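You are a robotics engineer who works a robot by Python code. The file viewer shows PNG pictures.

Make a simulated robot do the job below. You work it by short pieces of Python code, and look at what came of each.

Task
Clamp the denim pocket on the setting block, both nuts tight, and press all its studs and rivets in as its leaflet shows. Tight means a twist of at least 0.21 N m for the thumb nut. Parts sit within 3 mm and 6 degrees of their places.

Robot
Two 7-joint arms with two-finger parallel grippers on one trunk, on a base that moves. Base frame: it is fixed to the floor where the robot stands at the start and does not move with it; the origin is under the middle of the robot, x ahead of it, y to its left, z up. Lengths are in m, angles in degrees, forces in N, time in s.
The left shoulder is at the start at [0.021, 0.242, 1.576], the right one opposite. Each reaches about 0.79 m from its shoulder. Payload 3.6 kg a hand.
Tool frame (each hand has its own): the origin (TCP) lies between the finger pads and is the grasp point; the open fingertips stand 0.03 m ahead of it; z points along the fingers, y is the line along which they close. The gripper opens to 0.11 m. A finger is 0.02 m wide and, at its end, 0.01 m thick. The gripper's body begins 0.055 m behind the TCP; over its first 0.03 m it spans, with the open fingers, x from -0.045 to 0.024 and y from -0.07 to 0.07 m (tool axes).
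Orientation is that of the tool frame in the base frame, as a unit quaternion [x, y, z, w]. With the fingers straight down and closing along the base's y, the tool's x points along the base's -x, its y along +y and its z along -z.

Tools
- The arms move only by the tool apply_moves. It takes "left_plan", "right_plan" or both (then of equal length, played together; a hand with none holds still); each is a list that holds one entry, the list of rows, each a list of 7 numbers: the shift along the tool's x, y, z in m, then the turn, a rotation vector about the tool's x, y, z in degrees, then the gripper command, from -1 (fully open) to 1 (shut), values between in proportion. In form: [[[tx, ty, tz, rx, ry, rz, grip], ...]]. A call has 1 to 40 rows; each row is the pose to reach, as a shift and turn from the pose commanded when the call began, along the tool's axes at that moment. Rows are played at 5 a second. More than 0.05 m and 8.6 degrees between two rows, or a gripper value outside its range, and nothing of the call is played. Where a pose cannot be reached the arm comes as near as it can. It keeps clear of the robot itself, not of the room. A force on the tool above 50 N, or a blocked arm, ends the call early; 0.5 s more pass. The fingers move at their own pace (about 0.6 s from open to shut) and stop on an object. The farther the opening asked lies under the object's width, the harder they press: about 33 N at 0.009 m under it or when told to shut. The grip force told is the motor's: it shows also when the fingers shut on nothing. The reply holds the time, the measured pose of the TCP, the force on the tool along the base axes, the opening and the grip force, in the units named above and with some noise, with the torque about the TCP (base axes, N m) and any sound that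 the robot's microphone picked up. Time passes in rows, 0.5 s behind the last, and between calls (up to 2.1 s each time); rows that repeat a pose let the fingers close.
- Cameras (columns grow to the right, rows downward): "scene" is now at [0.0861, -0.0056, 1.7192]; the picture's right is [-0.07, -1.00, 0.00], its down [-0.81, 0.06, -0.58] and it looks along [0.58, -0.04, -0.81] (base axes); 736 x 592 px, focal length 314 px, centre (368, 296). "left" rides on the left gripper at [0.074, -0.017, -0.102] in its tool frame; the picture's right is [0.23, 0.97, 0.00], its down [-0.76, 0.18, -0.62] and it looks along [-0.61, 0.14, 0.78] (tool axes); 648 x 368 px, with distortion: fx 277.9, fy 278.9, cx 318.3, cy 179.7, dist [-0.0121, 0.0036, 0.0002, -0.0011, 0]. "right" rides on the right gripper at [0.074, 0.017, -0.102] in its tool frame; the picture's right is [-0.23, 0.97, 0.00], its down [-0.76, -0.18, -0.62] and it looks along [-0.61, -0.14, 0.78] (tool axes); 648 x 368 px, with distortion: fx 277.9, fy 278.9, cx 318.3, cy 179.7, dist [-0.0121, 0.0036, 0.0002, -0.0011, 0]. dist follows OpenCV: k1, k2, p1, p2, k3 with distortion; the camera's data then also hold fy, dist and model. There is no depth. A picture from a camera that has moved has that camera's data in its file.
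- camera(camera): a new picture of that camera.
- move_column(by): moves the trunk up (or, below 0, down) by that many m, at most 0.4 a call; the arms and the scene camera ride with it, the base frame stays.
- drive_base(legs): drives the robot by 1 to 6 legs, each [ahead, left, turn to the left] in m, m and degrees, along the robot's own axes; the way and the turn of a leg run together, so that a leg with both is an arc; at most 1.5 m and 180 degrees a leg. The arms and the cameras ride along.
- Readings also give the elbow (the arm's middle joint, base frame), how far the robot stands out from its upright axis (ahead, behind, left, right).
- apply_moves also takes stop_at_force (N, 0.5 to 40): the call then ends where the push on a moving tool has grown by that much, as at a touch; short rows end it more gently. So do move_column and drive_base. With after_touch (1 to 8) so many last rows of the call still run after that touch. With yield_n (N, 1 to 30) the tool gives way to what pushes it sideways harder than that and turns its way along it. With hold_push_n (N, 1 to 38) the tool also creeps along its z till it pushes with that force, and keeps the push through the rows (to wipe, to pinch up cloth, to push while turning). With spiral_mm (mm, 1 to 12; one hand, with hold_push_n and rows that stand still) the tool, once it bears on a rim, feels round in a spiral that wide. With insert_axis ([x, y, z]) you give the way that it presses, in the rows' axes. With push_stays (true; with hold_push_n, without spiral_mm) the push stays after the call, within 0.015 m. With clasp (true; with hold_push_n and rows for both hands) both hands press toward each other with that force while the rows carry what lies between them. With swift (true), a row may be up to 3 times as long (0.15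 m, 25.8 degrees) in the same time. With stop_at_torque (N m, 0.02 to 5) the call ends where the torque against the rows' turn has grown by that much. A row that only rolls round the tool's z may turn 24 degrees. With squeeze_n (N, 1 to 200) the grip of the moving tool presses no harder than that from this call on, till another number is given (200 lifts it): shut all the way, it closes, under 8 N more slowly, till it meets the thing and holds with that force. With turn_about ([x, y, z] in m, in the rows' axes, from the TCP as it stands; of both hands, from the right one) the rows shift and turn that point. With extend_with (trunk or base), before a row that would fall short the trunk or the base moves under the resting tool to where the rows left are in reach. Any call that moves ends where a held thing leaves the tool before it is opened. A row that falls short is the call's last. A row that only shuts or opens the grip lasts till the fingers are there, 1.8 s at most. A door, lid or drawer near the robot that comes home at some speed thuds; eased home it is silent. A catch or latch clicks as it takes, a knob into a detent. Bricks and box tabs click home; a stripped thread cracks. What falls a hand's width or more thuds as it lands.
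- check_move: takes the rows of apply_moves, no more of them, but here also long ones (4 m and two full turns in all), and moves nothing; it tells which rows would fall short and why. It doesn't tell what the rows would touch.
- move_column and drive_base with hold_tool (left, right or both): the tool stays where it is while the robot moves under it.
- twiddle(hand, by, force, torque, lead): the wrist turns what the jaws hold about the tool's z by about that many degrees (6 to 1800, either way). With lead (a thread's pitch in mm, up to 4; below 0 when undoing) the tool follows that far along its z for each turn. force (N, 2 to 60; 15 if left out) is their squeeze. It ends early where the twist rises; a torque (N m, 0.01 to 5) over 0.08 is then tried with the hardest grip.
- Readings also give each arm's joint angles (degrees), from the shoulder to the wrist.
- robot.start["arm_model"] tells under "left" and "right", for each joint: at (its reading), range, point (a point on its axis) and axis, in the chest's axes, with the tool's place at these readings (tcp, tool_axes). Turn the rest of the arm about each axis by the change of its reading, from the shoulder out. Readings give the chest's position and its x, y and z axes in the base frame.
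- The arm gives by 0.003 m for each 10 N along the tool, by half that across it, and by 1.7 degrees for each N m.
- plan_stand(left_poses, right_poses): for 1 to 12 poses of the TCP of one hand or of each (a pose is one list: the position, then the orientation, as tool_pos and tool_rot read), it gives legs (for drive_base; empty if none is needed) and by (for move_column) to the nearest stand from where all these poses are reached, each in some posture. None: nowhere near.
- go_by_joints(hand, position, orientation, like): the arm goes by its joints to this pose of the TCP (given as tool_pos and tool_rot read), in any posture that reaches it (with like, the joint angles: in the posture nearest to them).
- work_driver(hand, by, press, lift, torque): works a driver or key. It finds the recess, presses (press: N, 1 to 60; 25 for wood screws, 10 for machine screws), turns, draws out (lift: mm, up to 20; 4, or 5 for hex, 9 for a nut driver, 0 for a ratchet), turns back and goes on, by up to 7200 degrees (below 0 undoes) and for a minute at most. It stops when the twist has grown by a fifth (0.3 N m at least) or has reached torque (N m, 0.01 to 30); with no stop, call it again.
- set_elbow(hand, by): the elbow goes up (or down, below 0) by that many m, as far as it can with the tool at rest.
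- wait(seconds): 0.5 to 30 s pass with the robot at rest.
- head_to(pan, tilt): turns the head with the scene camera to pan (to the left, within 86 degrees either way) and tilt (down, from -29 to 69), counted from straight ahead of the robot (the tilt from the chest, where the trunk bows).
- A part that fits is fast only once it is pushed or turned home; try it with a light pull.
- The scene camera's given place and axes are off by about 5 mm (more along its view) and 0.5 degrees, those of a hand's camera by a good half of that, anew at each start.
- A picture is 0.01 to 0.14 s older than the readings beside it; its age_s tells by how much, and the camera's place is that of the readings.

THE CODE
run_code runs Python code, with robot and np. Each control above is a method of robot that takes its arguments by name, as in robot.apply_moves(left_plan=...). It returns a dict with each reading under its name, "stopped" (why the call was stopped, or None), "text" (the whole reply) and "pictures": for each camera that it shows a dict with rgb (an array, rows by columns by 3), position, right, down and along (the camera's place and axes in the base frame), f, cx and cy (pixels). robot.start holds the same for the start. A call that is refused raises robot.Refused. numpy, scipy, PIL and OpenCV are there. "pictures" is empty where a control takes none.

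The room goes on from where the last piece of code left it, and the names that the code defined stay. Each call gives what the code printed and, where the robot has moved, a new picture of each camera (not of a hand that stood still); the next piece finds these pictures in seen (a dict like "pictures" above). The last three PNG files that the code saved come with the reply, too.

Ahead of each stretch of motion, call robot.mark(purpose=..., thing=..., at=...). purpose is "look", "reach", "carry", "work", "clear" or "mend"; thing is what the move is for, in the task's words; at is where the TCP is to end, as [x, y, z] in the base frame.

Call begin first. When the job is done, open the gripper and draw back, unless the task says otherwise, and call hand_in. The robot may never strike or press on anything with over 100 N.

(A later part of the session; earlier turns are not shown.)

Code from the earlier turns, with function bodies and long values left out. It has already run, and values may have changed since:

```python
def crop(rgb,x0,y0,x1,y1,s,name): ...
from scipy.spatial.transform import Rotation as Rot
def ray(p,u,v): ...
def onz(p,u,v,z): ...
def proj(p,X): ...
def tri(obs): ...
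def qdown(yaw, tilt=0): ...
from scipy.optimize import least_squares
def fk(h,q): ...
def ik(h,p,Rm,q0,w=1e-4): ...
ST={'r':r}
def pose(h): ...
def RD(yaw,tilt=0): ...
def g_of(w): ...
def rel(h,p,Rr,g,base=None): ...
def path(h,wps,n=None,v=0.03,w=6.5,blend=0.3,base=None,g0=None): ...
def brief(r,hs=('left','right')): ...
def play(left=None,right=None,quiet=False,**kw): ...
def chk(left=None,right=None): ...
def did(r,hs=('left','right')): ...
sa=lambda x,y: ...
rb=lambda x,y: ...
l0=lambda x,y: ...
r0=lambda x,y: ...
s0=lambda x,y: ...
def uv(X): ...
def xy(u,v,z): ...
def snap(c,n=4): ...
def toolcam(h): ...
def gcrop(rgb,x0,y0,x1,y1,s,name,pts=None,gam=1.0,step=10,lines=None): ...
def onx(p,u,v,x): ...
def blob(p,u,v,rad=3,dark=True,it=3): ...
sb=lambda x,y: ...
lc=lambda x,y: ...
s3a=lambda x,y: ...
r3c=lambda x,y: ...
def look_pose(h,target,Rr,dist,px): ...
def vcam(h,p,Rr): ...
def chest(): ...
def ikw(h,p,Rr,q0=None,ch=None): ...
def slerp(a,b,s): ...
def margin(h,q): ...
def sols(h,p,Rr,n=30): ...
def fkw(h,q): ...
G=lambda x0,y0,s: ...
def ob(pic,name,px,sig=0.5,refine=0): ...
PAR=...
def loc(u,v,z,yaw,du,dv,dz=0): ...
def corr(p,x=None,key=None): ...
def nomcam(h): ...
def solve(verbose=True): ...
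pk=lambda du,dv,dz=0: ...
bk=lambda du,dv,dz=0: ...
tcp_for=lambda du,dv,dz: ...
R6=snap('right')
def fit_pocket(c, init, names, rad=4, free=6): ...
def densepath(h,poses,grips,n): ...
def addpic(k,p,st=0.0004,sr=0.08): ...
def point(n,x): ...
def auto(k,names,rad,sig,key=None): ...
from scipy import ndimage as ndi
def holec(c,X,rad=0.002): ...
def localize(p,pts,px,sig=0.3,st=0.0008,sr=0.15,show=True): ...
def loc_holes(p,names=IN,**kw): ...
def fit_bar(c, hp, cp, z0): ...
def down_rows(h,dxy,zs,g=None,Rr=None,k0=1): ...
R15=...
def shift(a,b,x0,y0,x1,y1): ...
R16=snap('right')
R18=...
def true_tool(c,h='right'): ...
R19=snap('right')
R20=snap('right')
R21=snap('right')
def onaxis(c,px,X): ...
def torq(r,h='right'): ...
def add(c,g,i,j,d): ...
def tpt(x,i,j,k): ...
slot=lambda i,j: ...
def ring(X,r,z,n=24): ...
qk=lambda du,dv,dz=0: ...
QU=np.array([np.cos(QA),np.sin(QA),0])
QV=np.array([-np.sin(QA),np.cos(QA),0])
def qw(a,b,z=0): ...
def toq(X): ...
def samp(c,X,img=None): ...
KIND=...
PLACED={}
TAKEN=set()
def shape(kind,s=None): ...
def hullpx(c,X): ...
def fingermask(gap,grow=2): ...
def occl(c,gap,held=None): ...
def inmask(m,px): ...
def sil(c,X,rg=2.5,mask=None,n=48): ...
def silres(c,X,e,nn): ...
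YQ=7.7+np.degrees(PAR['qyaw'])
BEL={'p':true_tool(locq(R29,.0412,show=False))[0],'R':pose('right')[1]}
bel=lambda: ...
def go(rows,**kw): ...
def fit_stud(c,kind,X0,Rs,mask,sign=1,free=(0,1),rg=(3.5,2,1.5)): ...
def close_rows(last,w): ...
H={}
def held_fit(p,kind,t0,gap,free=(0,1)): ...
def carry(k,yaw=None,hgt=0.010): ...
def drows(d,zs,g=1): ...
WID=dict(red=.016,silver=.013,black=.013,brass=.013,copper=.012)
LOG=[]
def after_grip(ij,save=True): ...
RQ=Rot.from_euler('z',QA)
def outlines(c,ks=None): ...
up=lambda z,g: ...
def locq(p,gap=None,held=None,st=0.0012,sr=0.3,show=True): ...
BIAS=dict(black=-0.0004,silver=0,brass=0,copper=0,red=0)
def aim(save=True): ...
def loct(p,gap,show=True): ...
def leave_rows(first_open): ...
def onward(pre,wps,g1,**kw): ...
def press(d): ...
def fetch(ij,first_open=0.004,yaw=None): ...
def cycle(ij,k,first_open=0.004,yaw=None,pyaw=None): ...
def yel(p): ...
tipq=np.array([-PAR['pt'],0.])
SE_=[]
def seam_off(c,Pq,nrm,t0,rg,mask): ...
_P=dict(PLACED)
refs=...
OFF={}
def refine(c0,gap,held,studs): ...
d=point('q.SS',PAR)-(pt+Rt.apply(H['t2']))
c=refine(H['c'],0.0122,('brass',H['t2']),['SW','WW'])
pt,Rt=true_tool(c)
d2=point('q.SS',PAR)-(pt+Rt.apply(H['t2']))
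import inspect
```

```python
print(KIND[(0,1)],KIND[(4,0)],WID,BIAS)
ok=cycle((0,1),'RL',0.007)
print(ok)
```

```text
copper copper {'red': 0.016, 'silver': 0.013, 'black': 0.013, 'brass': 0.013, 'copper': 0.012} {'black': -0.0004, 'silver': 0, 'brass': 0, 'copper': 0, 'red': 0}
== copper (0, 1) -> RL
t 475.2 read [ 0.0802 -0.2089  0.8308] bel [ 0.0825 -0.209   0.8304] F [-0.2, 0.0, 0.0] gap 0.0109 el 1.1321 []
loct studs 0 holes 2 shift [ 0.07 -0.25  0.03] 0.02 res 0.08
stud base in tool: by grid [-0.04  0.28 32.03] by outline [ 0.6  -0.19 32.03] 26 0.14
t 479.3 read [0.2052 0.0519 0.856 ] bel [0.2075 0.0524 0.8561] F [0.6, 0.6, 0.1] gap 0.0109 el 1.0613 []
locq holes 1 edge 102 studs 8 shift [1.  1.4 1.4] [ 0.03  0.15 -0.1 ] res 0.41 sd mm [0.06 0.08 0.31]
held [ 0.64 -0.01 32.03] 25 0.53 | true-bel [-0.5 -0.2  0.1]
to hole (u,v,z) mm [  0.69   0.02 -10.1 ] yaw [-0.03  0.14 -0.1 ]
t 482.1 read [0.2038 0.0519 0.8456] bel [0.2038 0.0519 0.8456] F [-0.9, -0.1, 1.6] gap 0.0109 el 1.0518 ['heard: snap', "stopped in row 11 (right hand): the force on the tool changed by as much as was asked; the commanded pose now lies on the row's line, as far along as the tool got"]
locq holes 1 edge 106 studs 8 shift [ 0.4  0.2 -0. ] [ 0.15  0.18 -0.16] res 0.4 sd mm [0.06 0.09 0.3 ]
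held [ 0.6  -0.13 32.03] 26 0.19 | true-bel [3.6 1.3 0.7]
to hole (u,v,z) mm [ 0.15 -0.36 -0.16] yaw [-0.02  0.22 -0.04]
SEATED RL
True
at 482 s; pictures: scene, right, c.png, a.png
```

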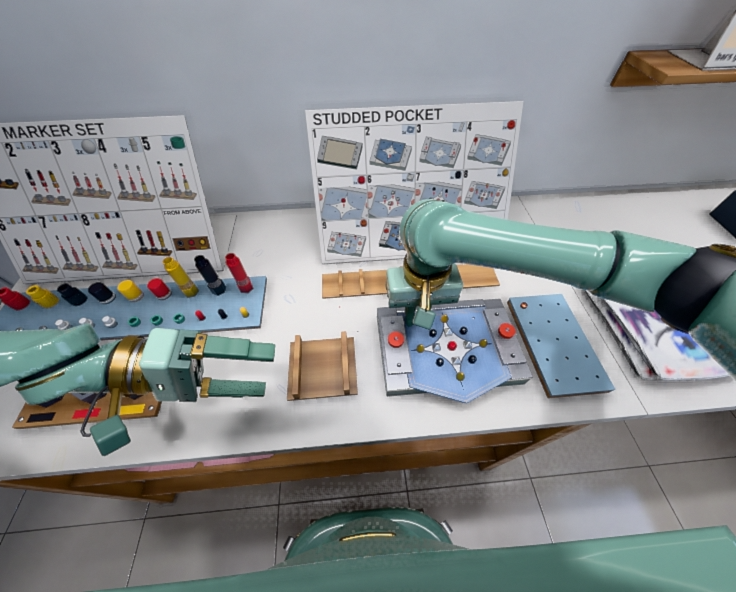

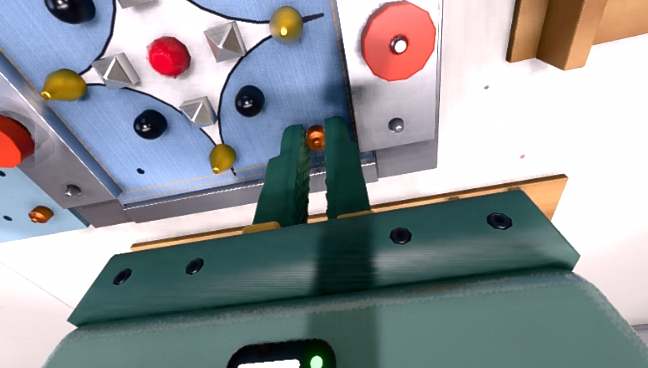

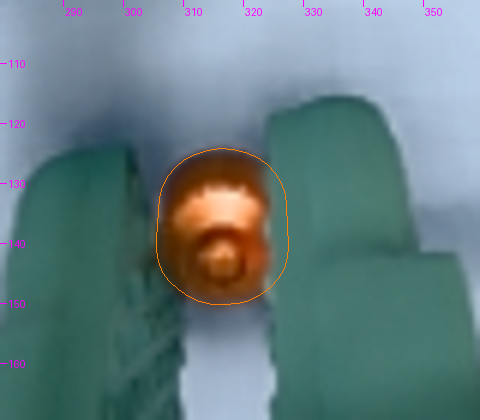

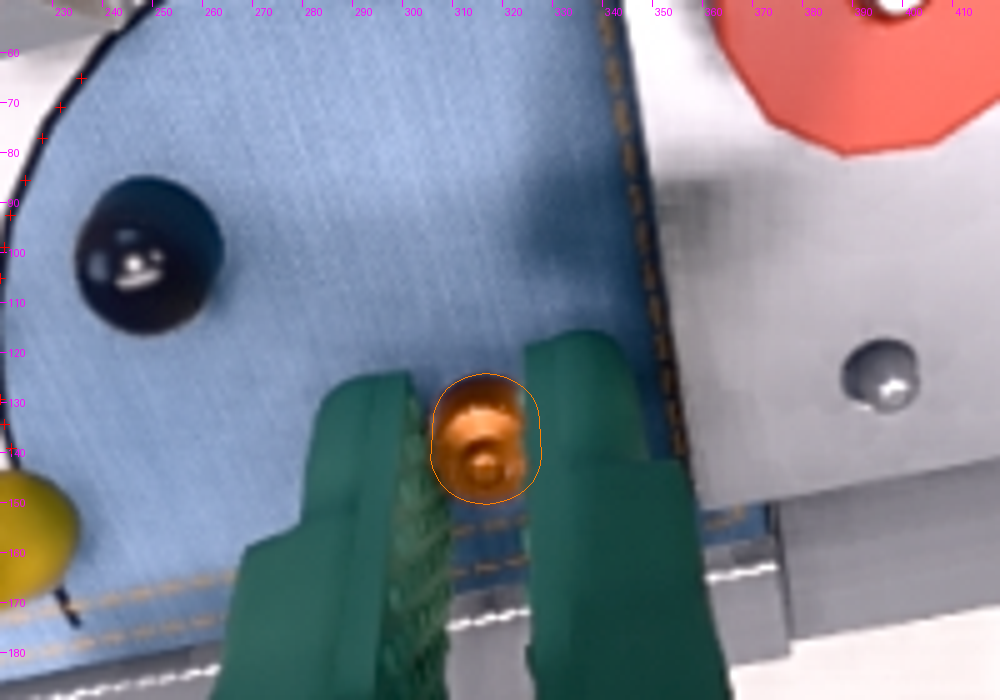

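```python
ok=cycle((4,0),'RR',0.004)
print(ok)
```

```text
== copper (4, 0) -> RR
t 487.9 read [ 0.2326 -0.1705  0.832 ] bel [ 0.2342 -0.1719  0.8304] F [0.5, -0.8, 0.2] gap 0.011 el 1.0781 []
loct studs 0 holes 5 shift [-0.14  0.47  0.42] 0.17 res 0.32
stud base in tool: by grid [-0.05 -0.44 32.42] by outline [ 0.21 -0.13 32.42] 27 0.27
t 490.2 read [ 0.2054 -0.0607  0.8561] bel [ 0.2076 -0.0597  0.8565] F [0.5, -0.2, -0.6] gap 0.011 el 1.0685 []
locq holes 0 edge 65 studs 6 shift [0.5 0.5 0.4] [ 0.02 -0.22 -0.22] res 0.42 sd mm [0.07 0.07 0.34]
held [ 0.25 -0.01 32.42] 23 0.42 | true-bel [-0.4 -1.7 -0.2]
to hole (u,v,z) mm [ 0.66  1.64 -9.82] yaw [-0.35 -0.12 -0.11]
t 492.9 read [ 0.2063 -0.0595  0.8459] bel [ 0.2063 -0.0595  0.8459] F [-2.0, -0.2, 1.6] gap 0.0109 el 1.0659 ['heard: snap', "stopped in row 11 (right hand): the force on the tool changed by as much as was asked; the commanded pose now lies on the row's line, as far along as the tool got"]
locq holes 0 edge 68 studs 6 shift [-0.9  0.4 -0.3] [-0.12 -0.18 -0.11] res 0.39 sd mm [0.08 0.08 0.33]
held [ 0.19 -0.23 32.42] 26 0.17 | true-bel [1.5 0.2 0.5]
to hole (u,v,z) mm [-0.1  -0.19  0.15] yaw [-0.34  0.06 -0.12]
SEATED RR
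True
at 493 s; pictures: scene, right, c.png, a.png
```

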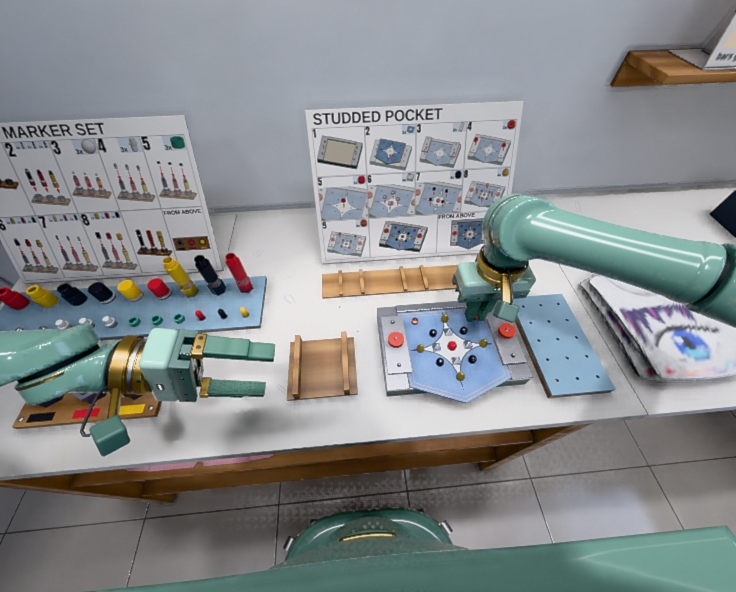

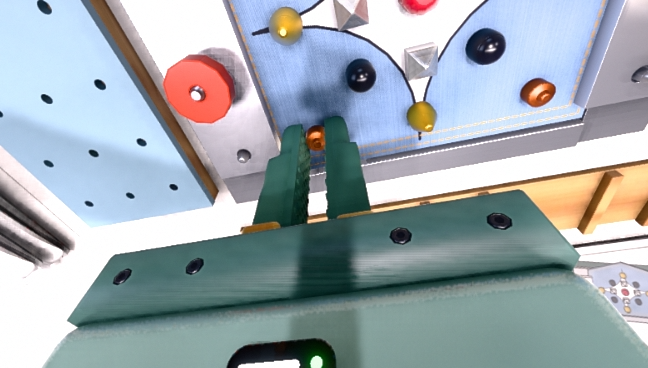

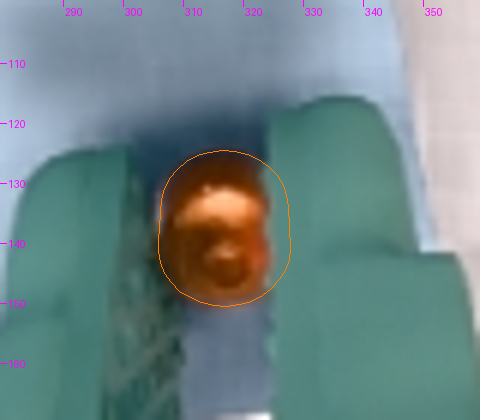

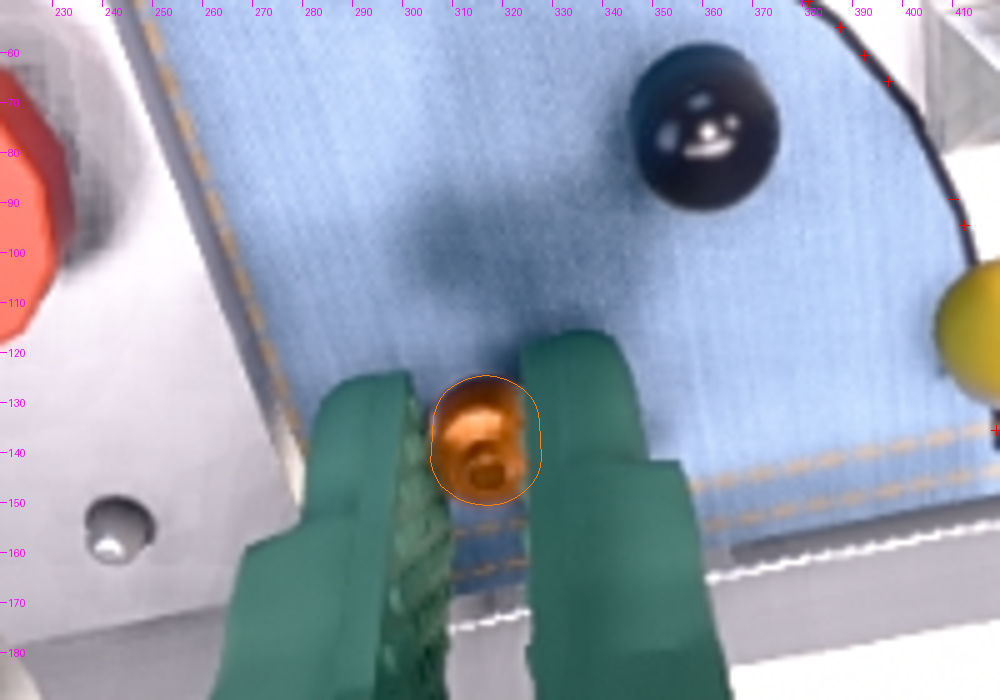

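```python
p0,R0=bel()
pre,g1=leave_rows(0.004)
end=np.array([0.745,-0.265,0.975])
rows=onward(pre,[(np.r_[p0[:2],0.895],None,None),(end,RD(YQ),-1)],g1,v=0.03,blend=0.4)
t=chk(right=rows);print(t,len(rows))
assert 'every row' in t
robot.mark(purpose="clear",thing="copper rivet",at=end.tolist())
r=go(rows)
print(r['text'])
```

```text
every row is in reach 12
t 495.7 read [ 0.1548 -0.0856  0.9736] bel [ 0.1568 -0.0868  0.975 ] F [0.3, -1.2, -1.0] gap 0.1097 el 1.1413 []
clock: 495.7
left_tool_pos: [0.6179, 0.1156, 0.9303]
left_tool_rot: [-0.053, 0.817, -0.574, 0.037]
left_contact_force: [0.5, 0.6, -0.9]
left_ft_torque: [0.01, 0.0, -0.02]
left_finger_gap: 0.1097
left_finger_force: 0.1
left_joint angles: [111.6, 63.1, -146.8, 125.6, -156.6, -30.8, -43.7]
left_elbow: [0.4675, 0.4706, 1.1869]
right_tool_pos: [0.7429, -0.2641, 0.9736]
right_tool_rot: [-0.069, 0.998, 0.001, 0.001]
right_contact_force: [0.3, -1.2, -1.0]
right_ft_torque: [0.04, -0.01, 0.02]
right_finger_gap: 0.1097
right_finger_force: 0.1
right_joint angles: [85.4, 59.1, -77.0, 123.7, 124.0, -116.5, 102.1]
right_elbow: [0.6214, -0.5243, 1.1413]
right joints allow a turn about the tool's z of: [80.0, -300.0]
trunk travel left (down, up): [-0.294, 0.469]
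robot x, y, heading: [0.3046, -0.0675, 7.6]
stands out: [0.465, 0.319, 0.59, 0.562]
chest position: [0.3591, -0.0619, 1.1815]
chest axes: [[0.98, 0.127, -0.1535], [-0.1285, 0.9917, 0.0], [0.1522, 0.0197, 0.9882]]
head pan, tilt: [-4.2, 54.2]
at 496 s; pictures: scene, right
```

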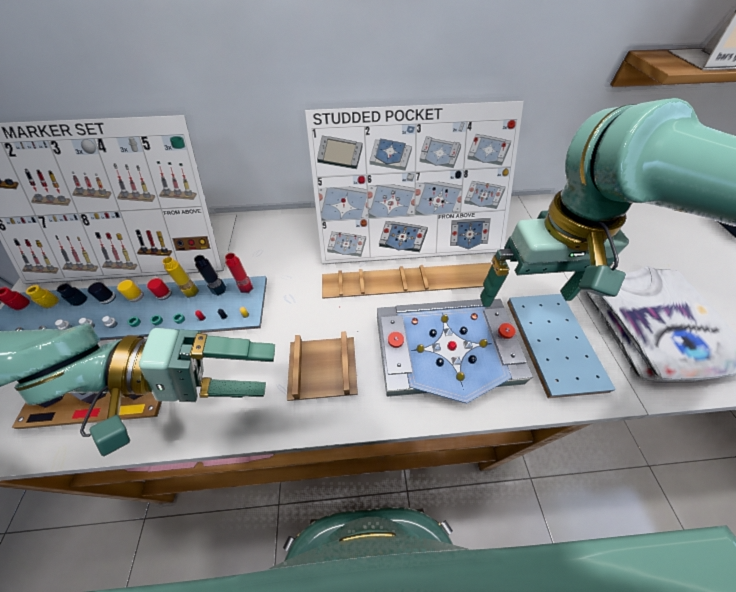

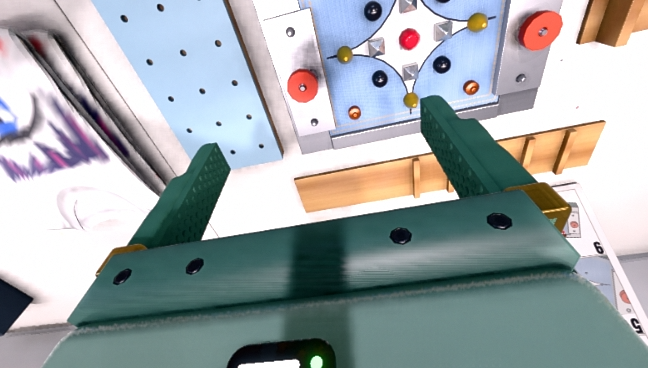

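```python
ps=snap('scene',8);pr=snap('right',8);pl=snap('left',8)
gcrop(ps['rgb'],365,200,545,410,5,'f1.png',gam=1.0)
gcrop(pr['rgb'],250,0,590,160,4,'f2.png',gam=1.0)
from PIL import Image
Image.fromarray(np.asarray(pl['rgb']).astype(np.uint8)).resize((1296,736),Image.BICUBIC).save('f3.png')
print(LOG)
```

```text
[('N', 'silver', True, array([-0.19, -0.22,  0.61])), ('W', 'silver', True, array([ 0.19, -0.28, -0.23])), ('E', 'silver', True, array([ 0.01, -0.15,  0.03])), ('S', 'silver', True, array([ 0.34, -0.1 , -0.31])), ('NW', 'black', True, array([ 0.5 , -0.24, -0.16])), ('NE', 'black', True, array([-0.12, -0.26,  0.35])), ('SW', 'black', True, array([-0.43, -0.12,  0.82])), ('SE', 'black', True, array([ 0.86,  0.11, -1.04])), ('NN', 'brass', True, array([ 0.16, -0.07, -0.24])), ('WW', 'brass', True, array([-0.03,  0.35, -0.52])), ('EE', 'brass', True, array([-0.06,  0.19,  0.24])), ('SS', 'brass', True, array([-0.6 , -0.34,  0.57])), ('RL', 'copper', True, array([ 0.2 , -0.33, -0.16])), ('RR', 'copper', True, array([-0.07, -0.2 ,  0.15]))]
at 496 s; pictures: f1.png, f2.png, f3.png
```

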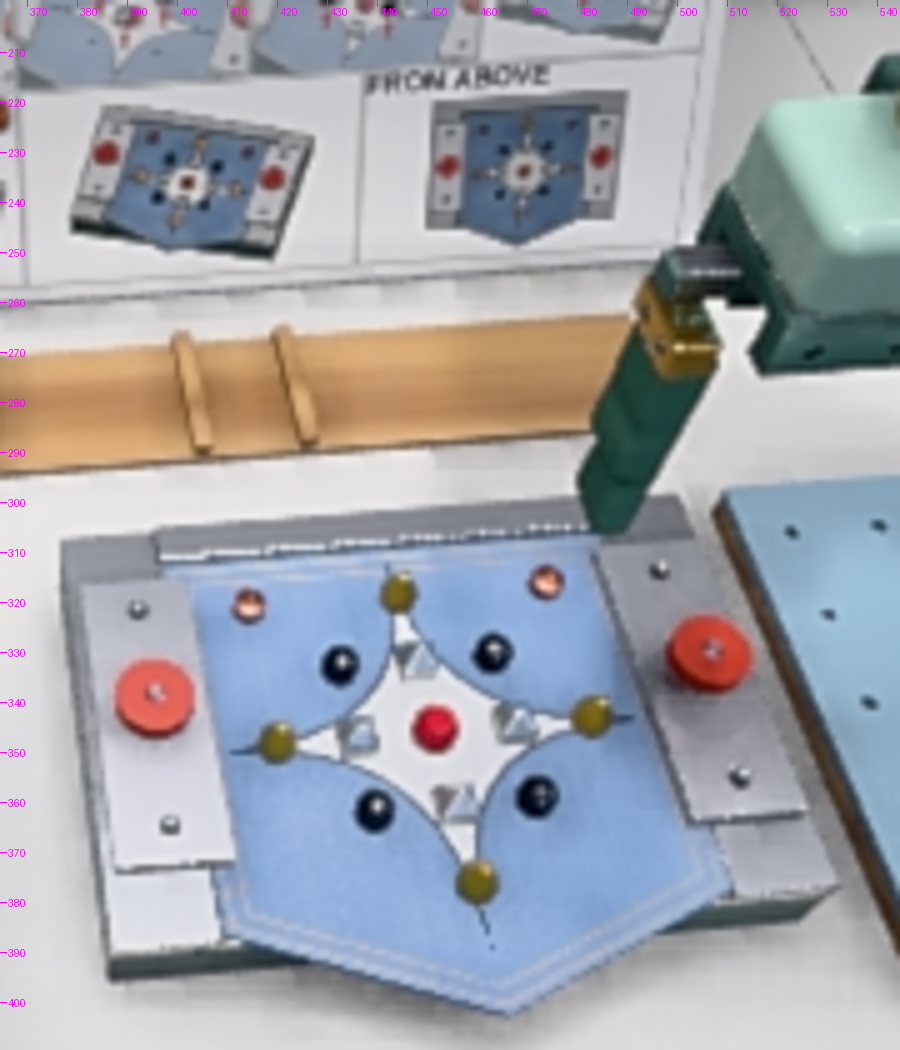

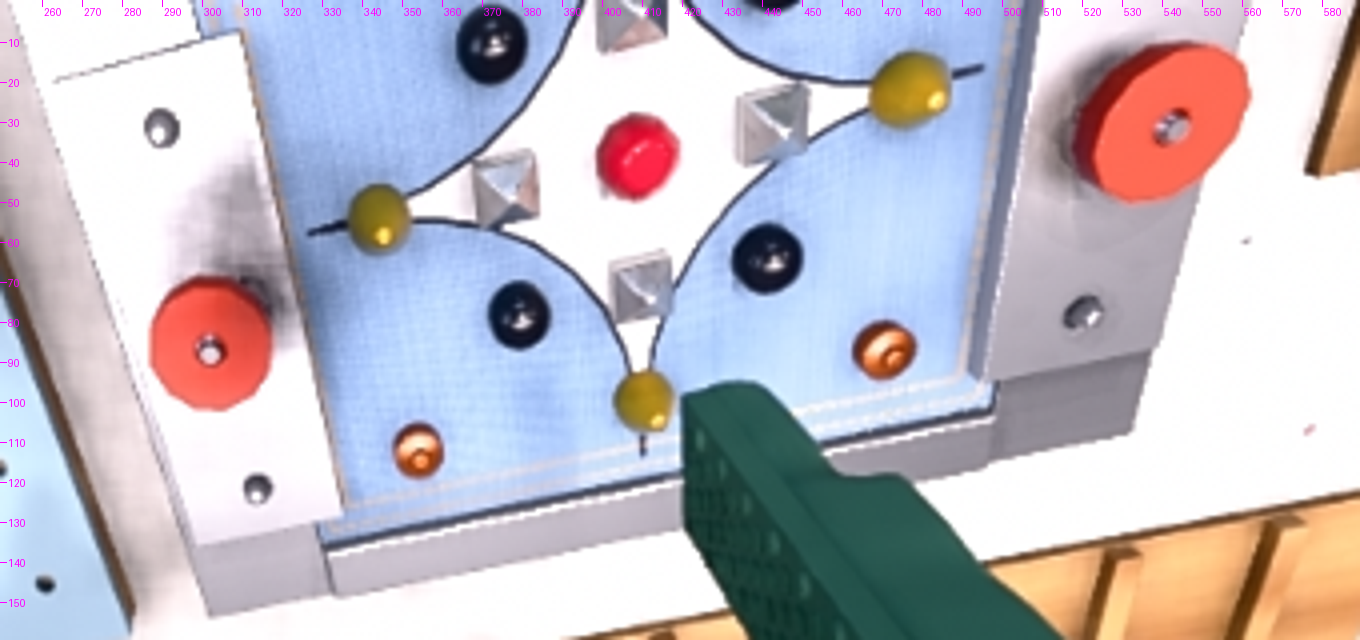

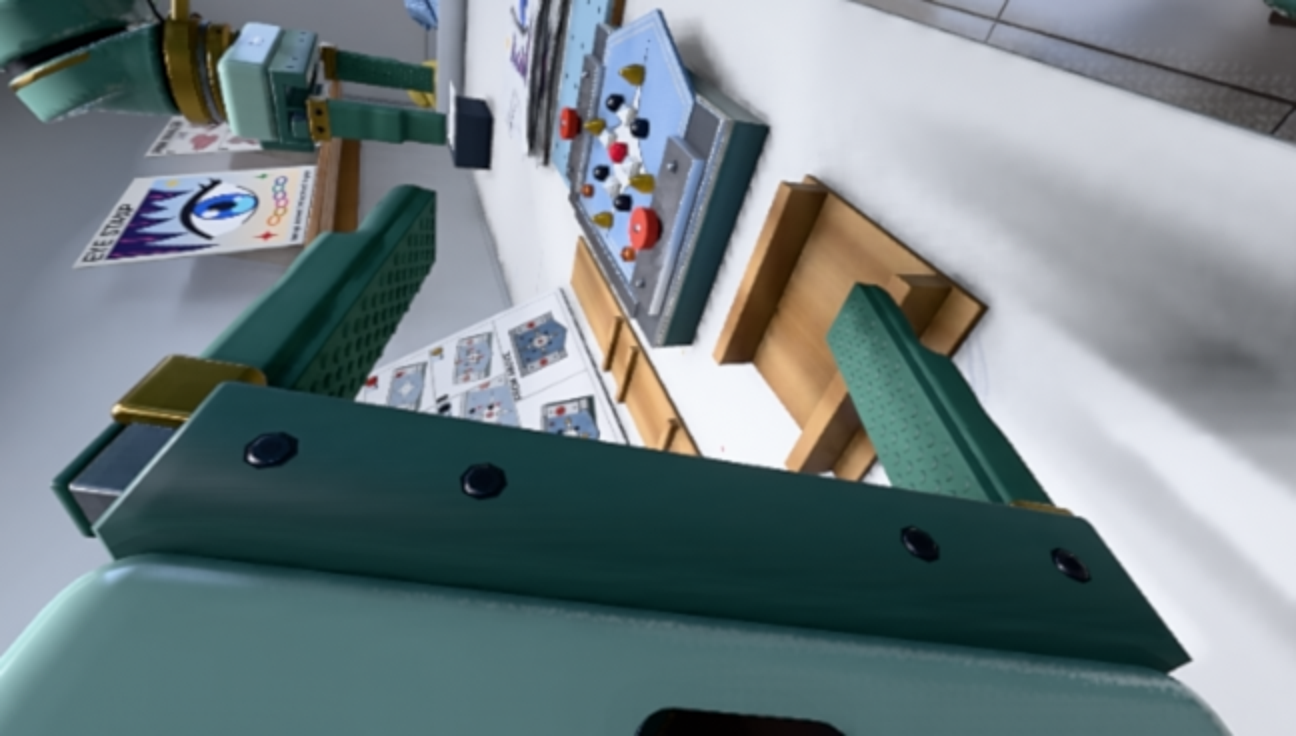

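```python
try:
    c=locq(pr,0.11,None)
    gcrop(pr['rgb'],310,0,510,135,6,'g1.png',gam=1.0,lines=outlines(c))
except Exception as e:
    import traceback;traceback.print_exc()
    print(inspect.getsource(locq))
cl=corr(pl,key='L10') if False else None
im=Image.fromarray(np.asarray(pl['rgb']).astype(np.uint8)).crop((265,0,395,180)).rotate(-90,expand=True).resize((1260,910),Image.LANCZOS);im.save('g2.png')
```

```text
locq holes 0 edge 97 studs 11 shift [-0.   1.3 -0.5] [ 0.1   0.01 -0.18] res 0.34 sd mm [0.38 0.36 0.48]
at 496 s; pictures: g1.png, g2.png
```

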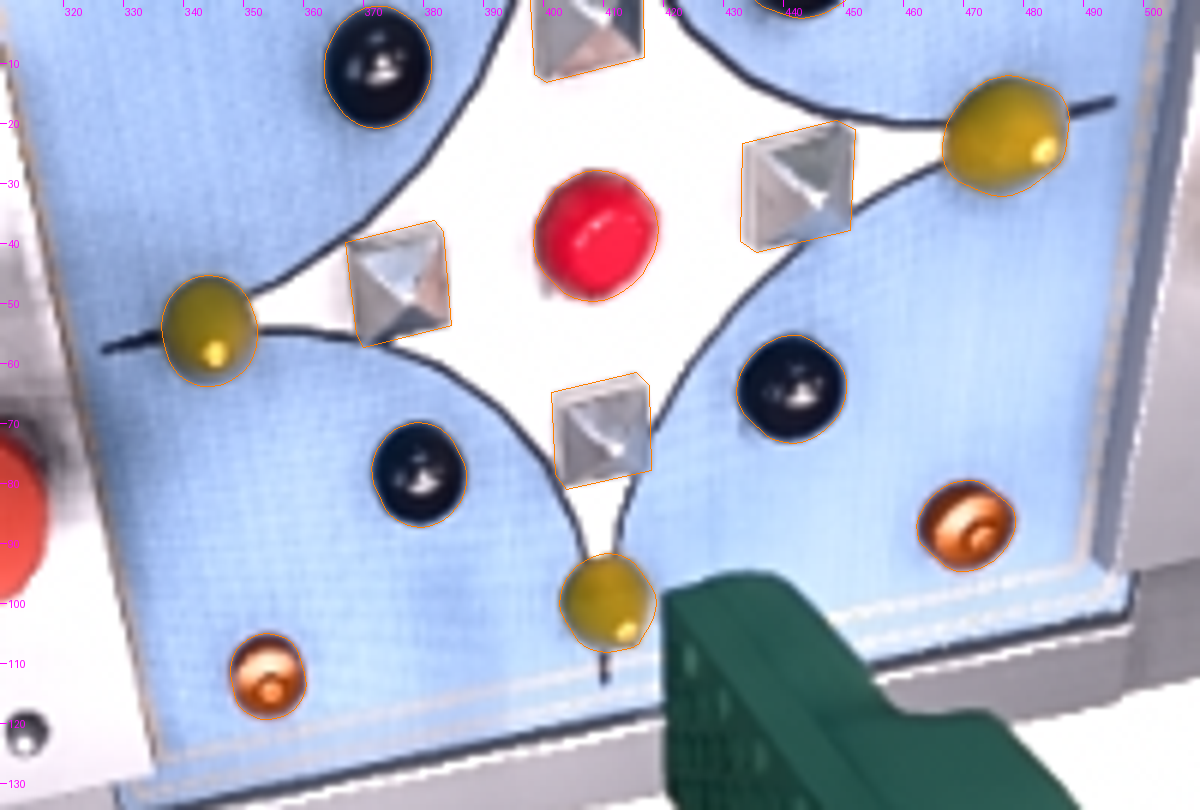

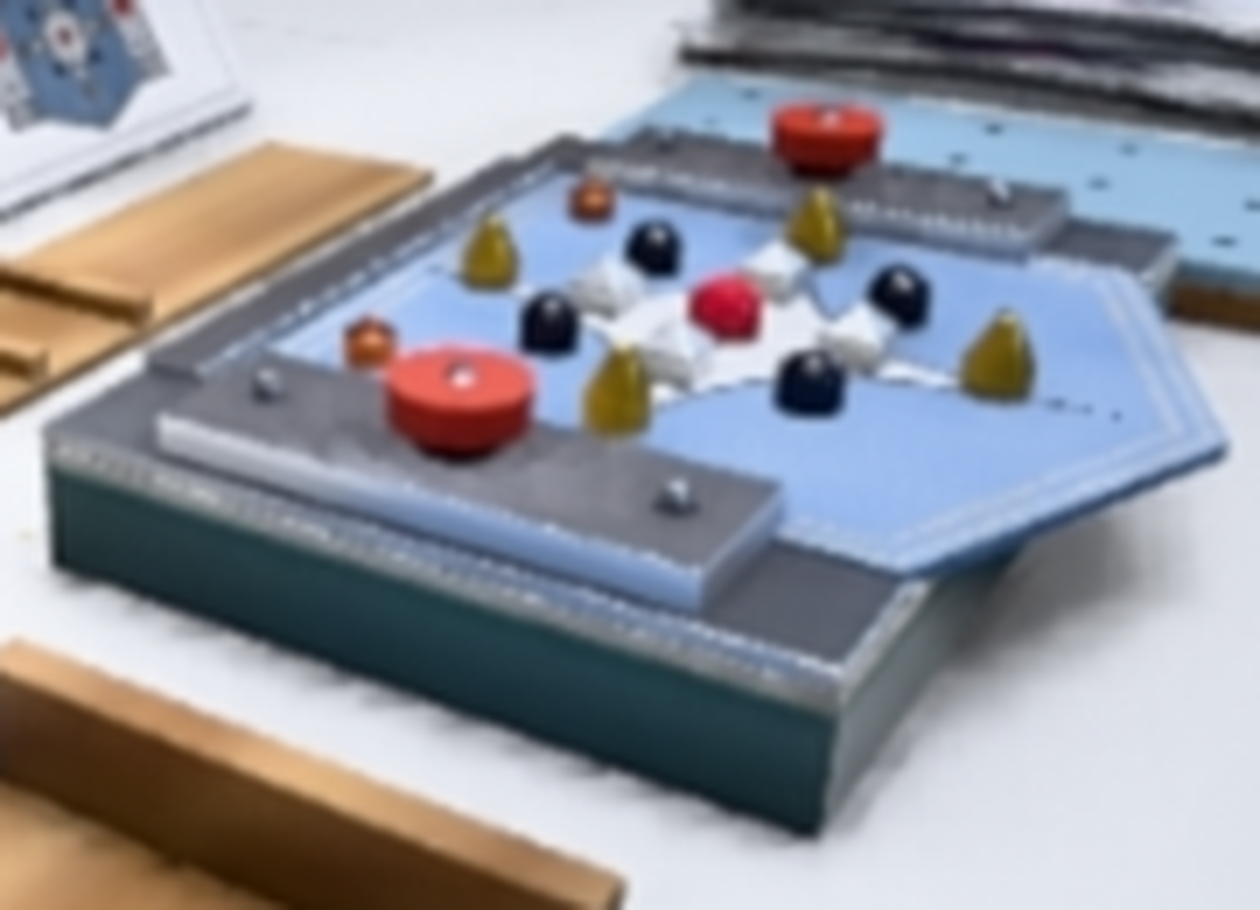

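Request:
hand_in()

```text
Handed in.
```

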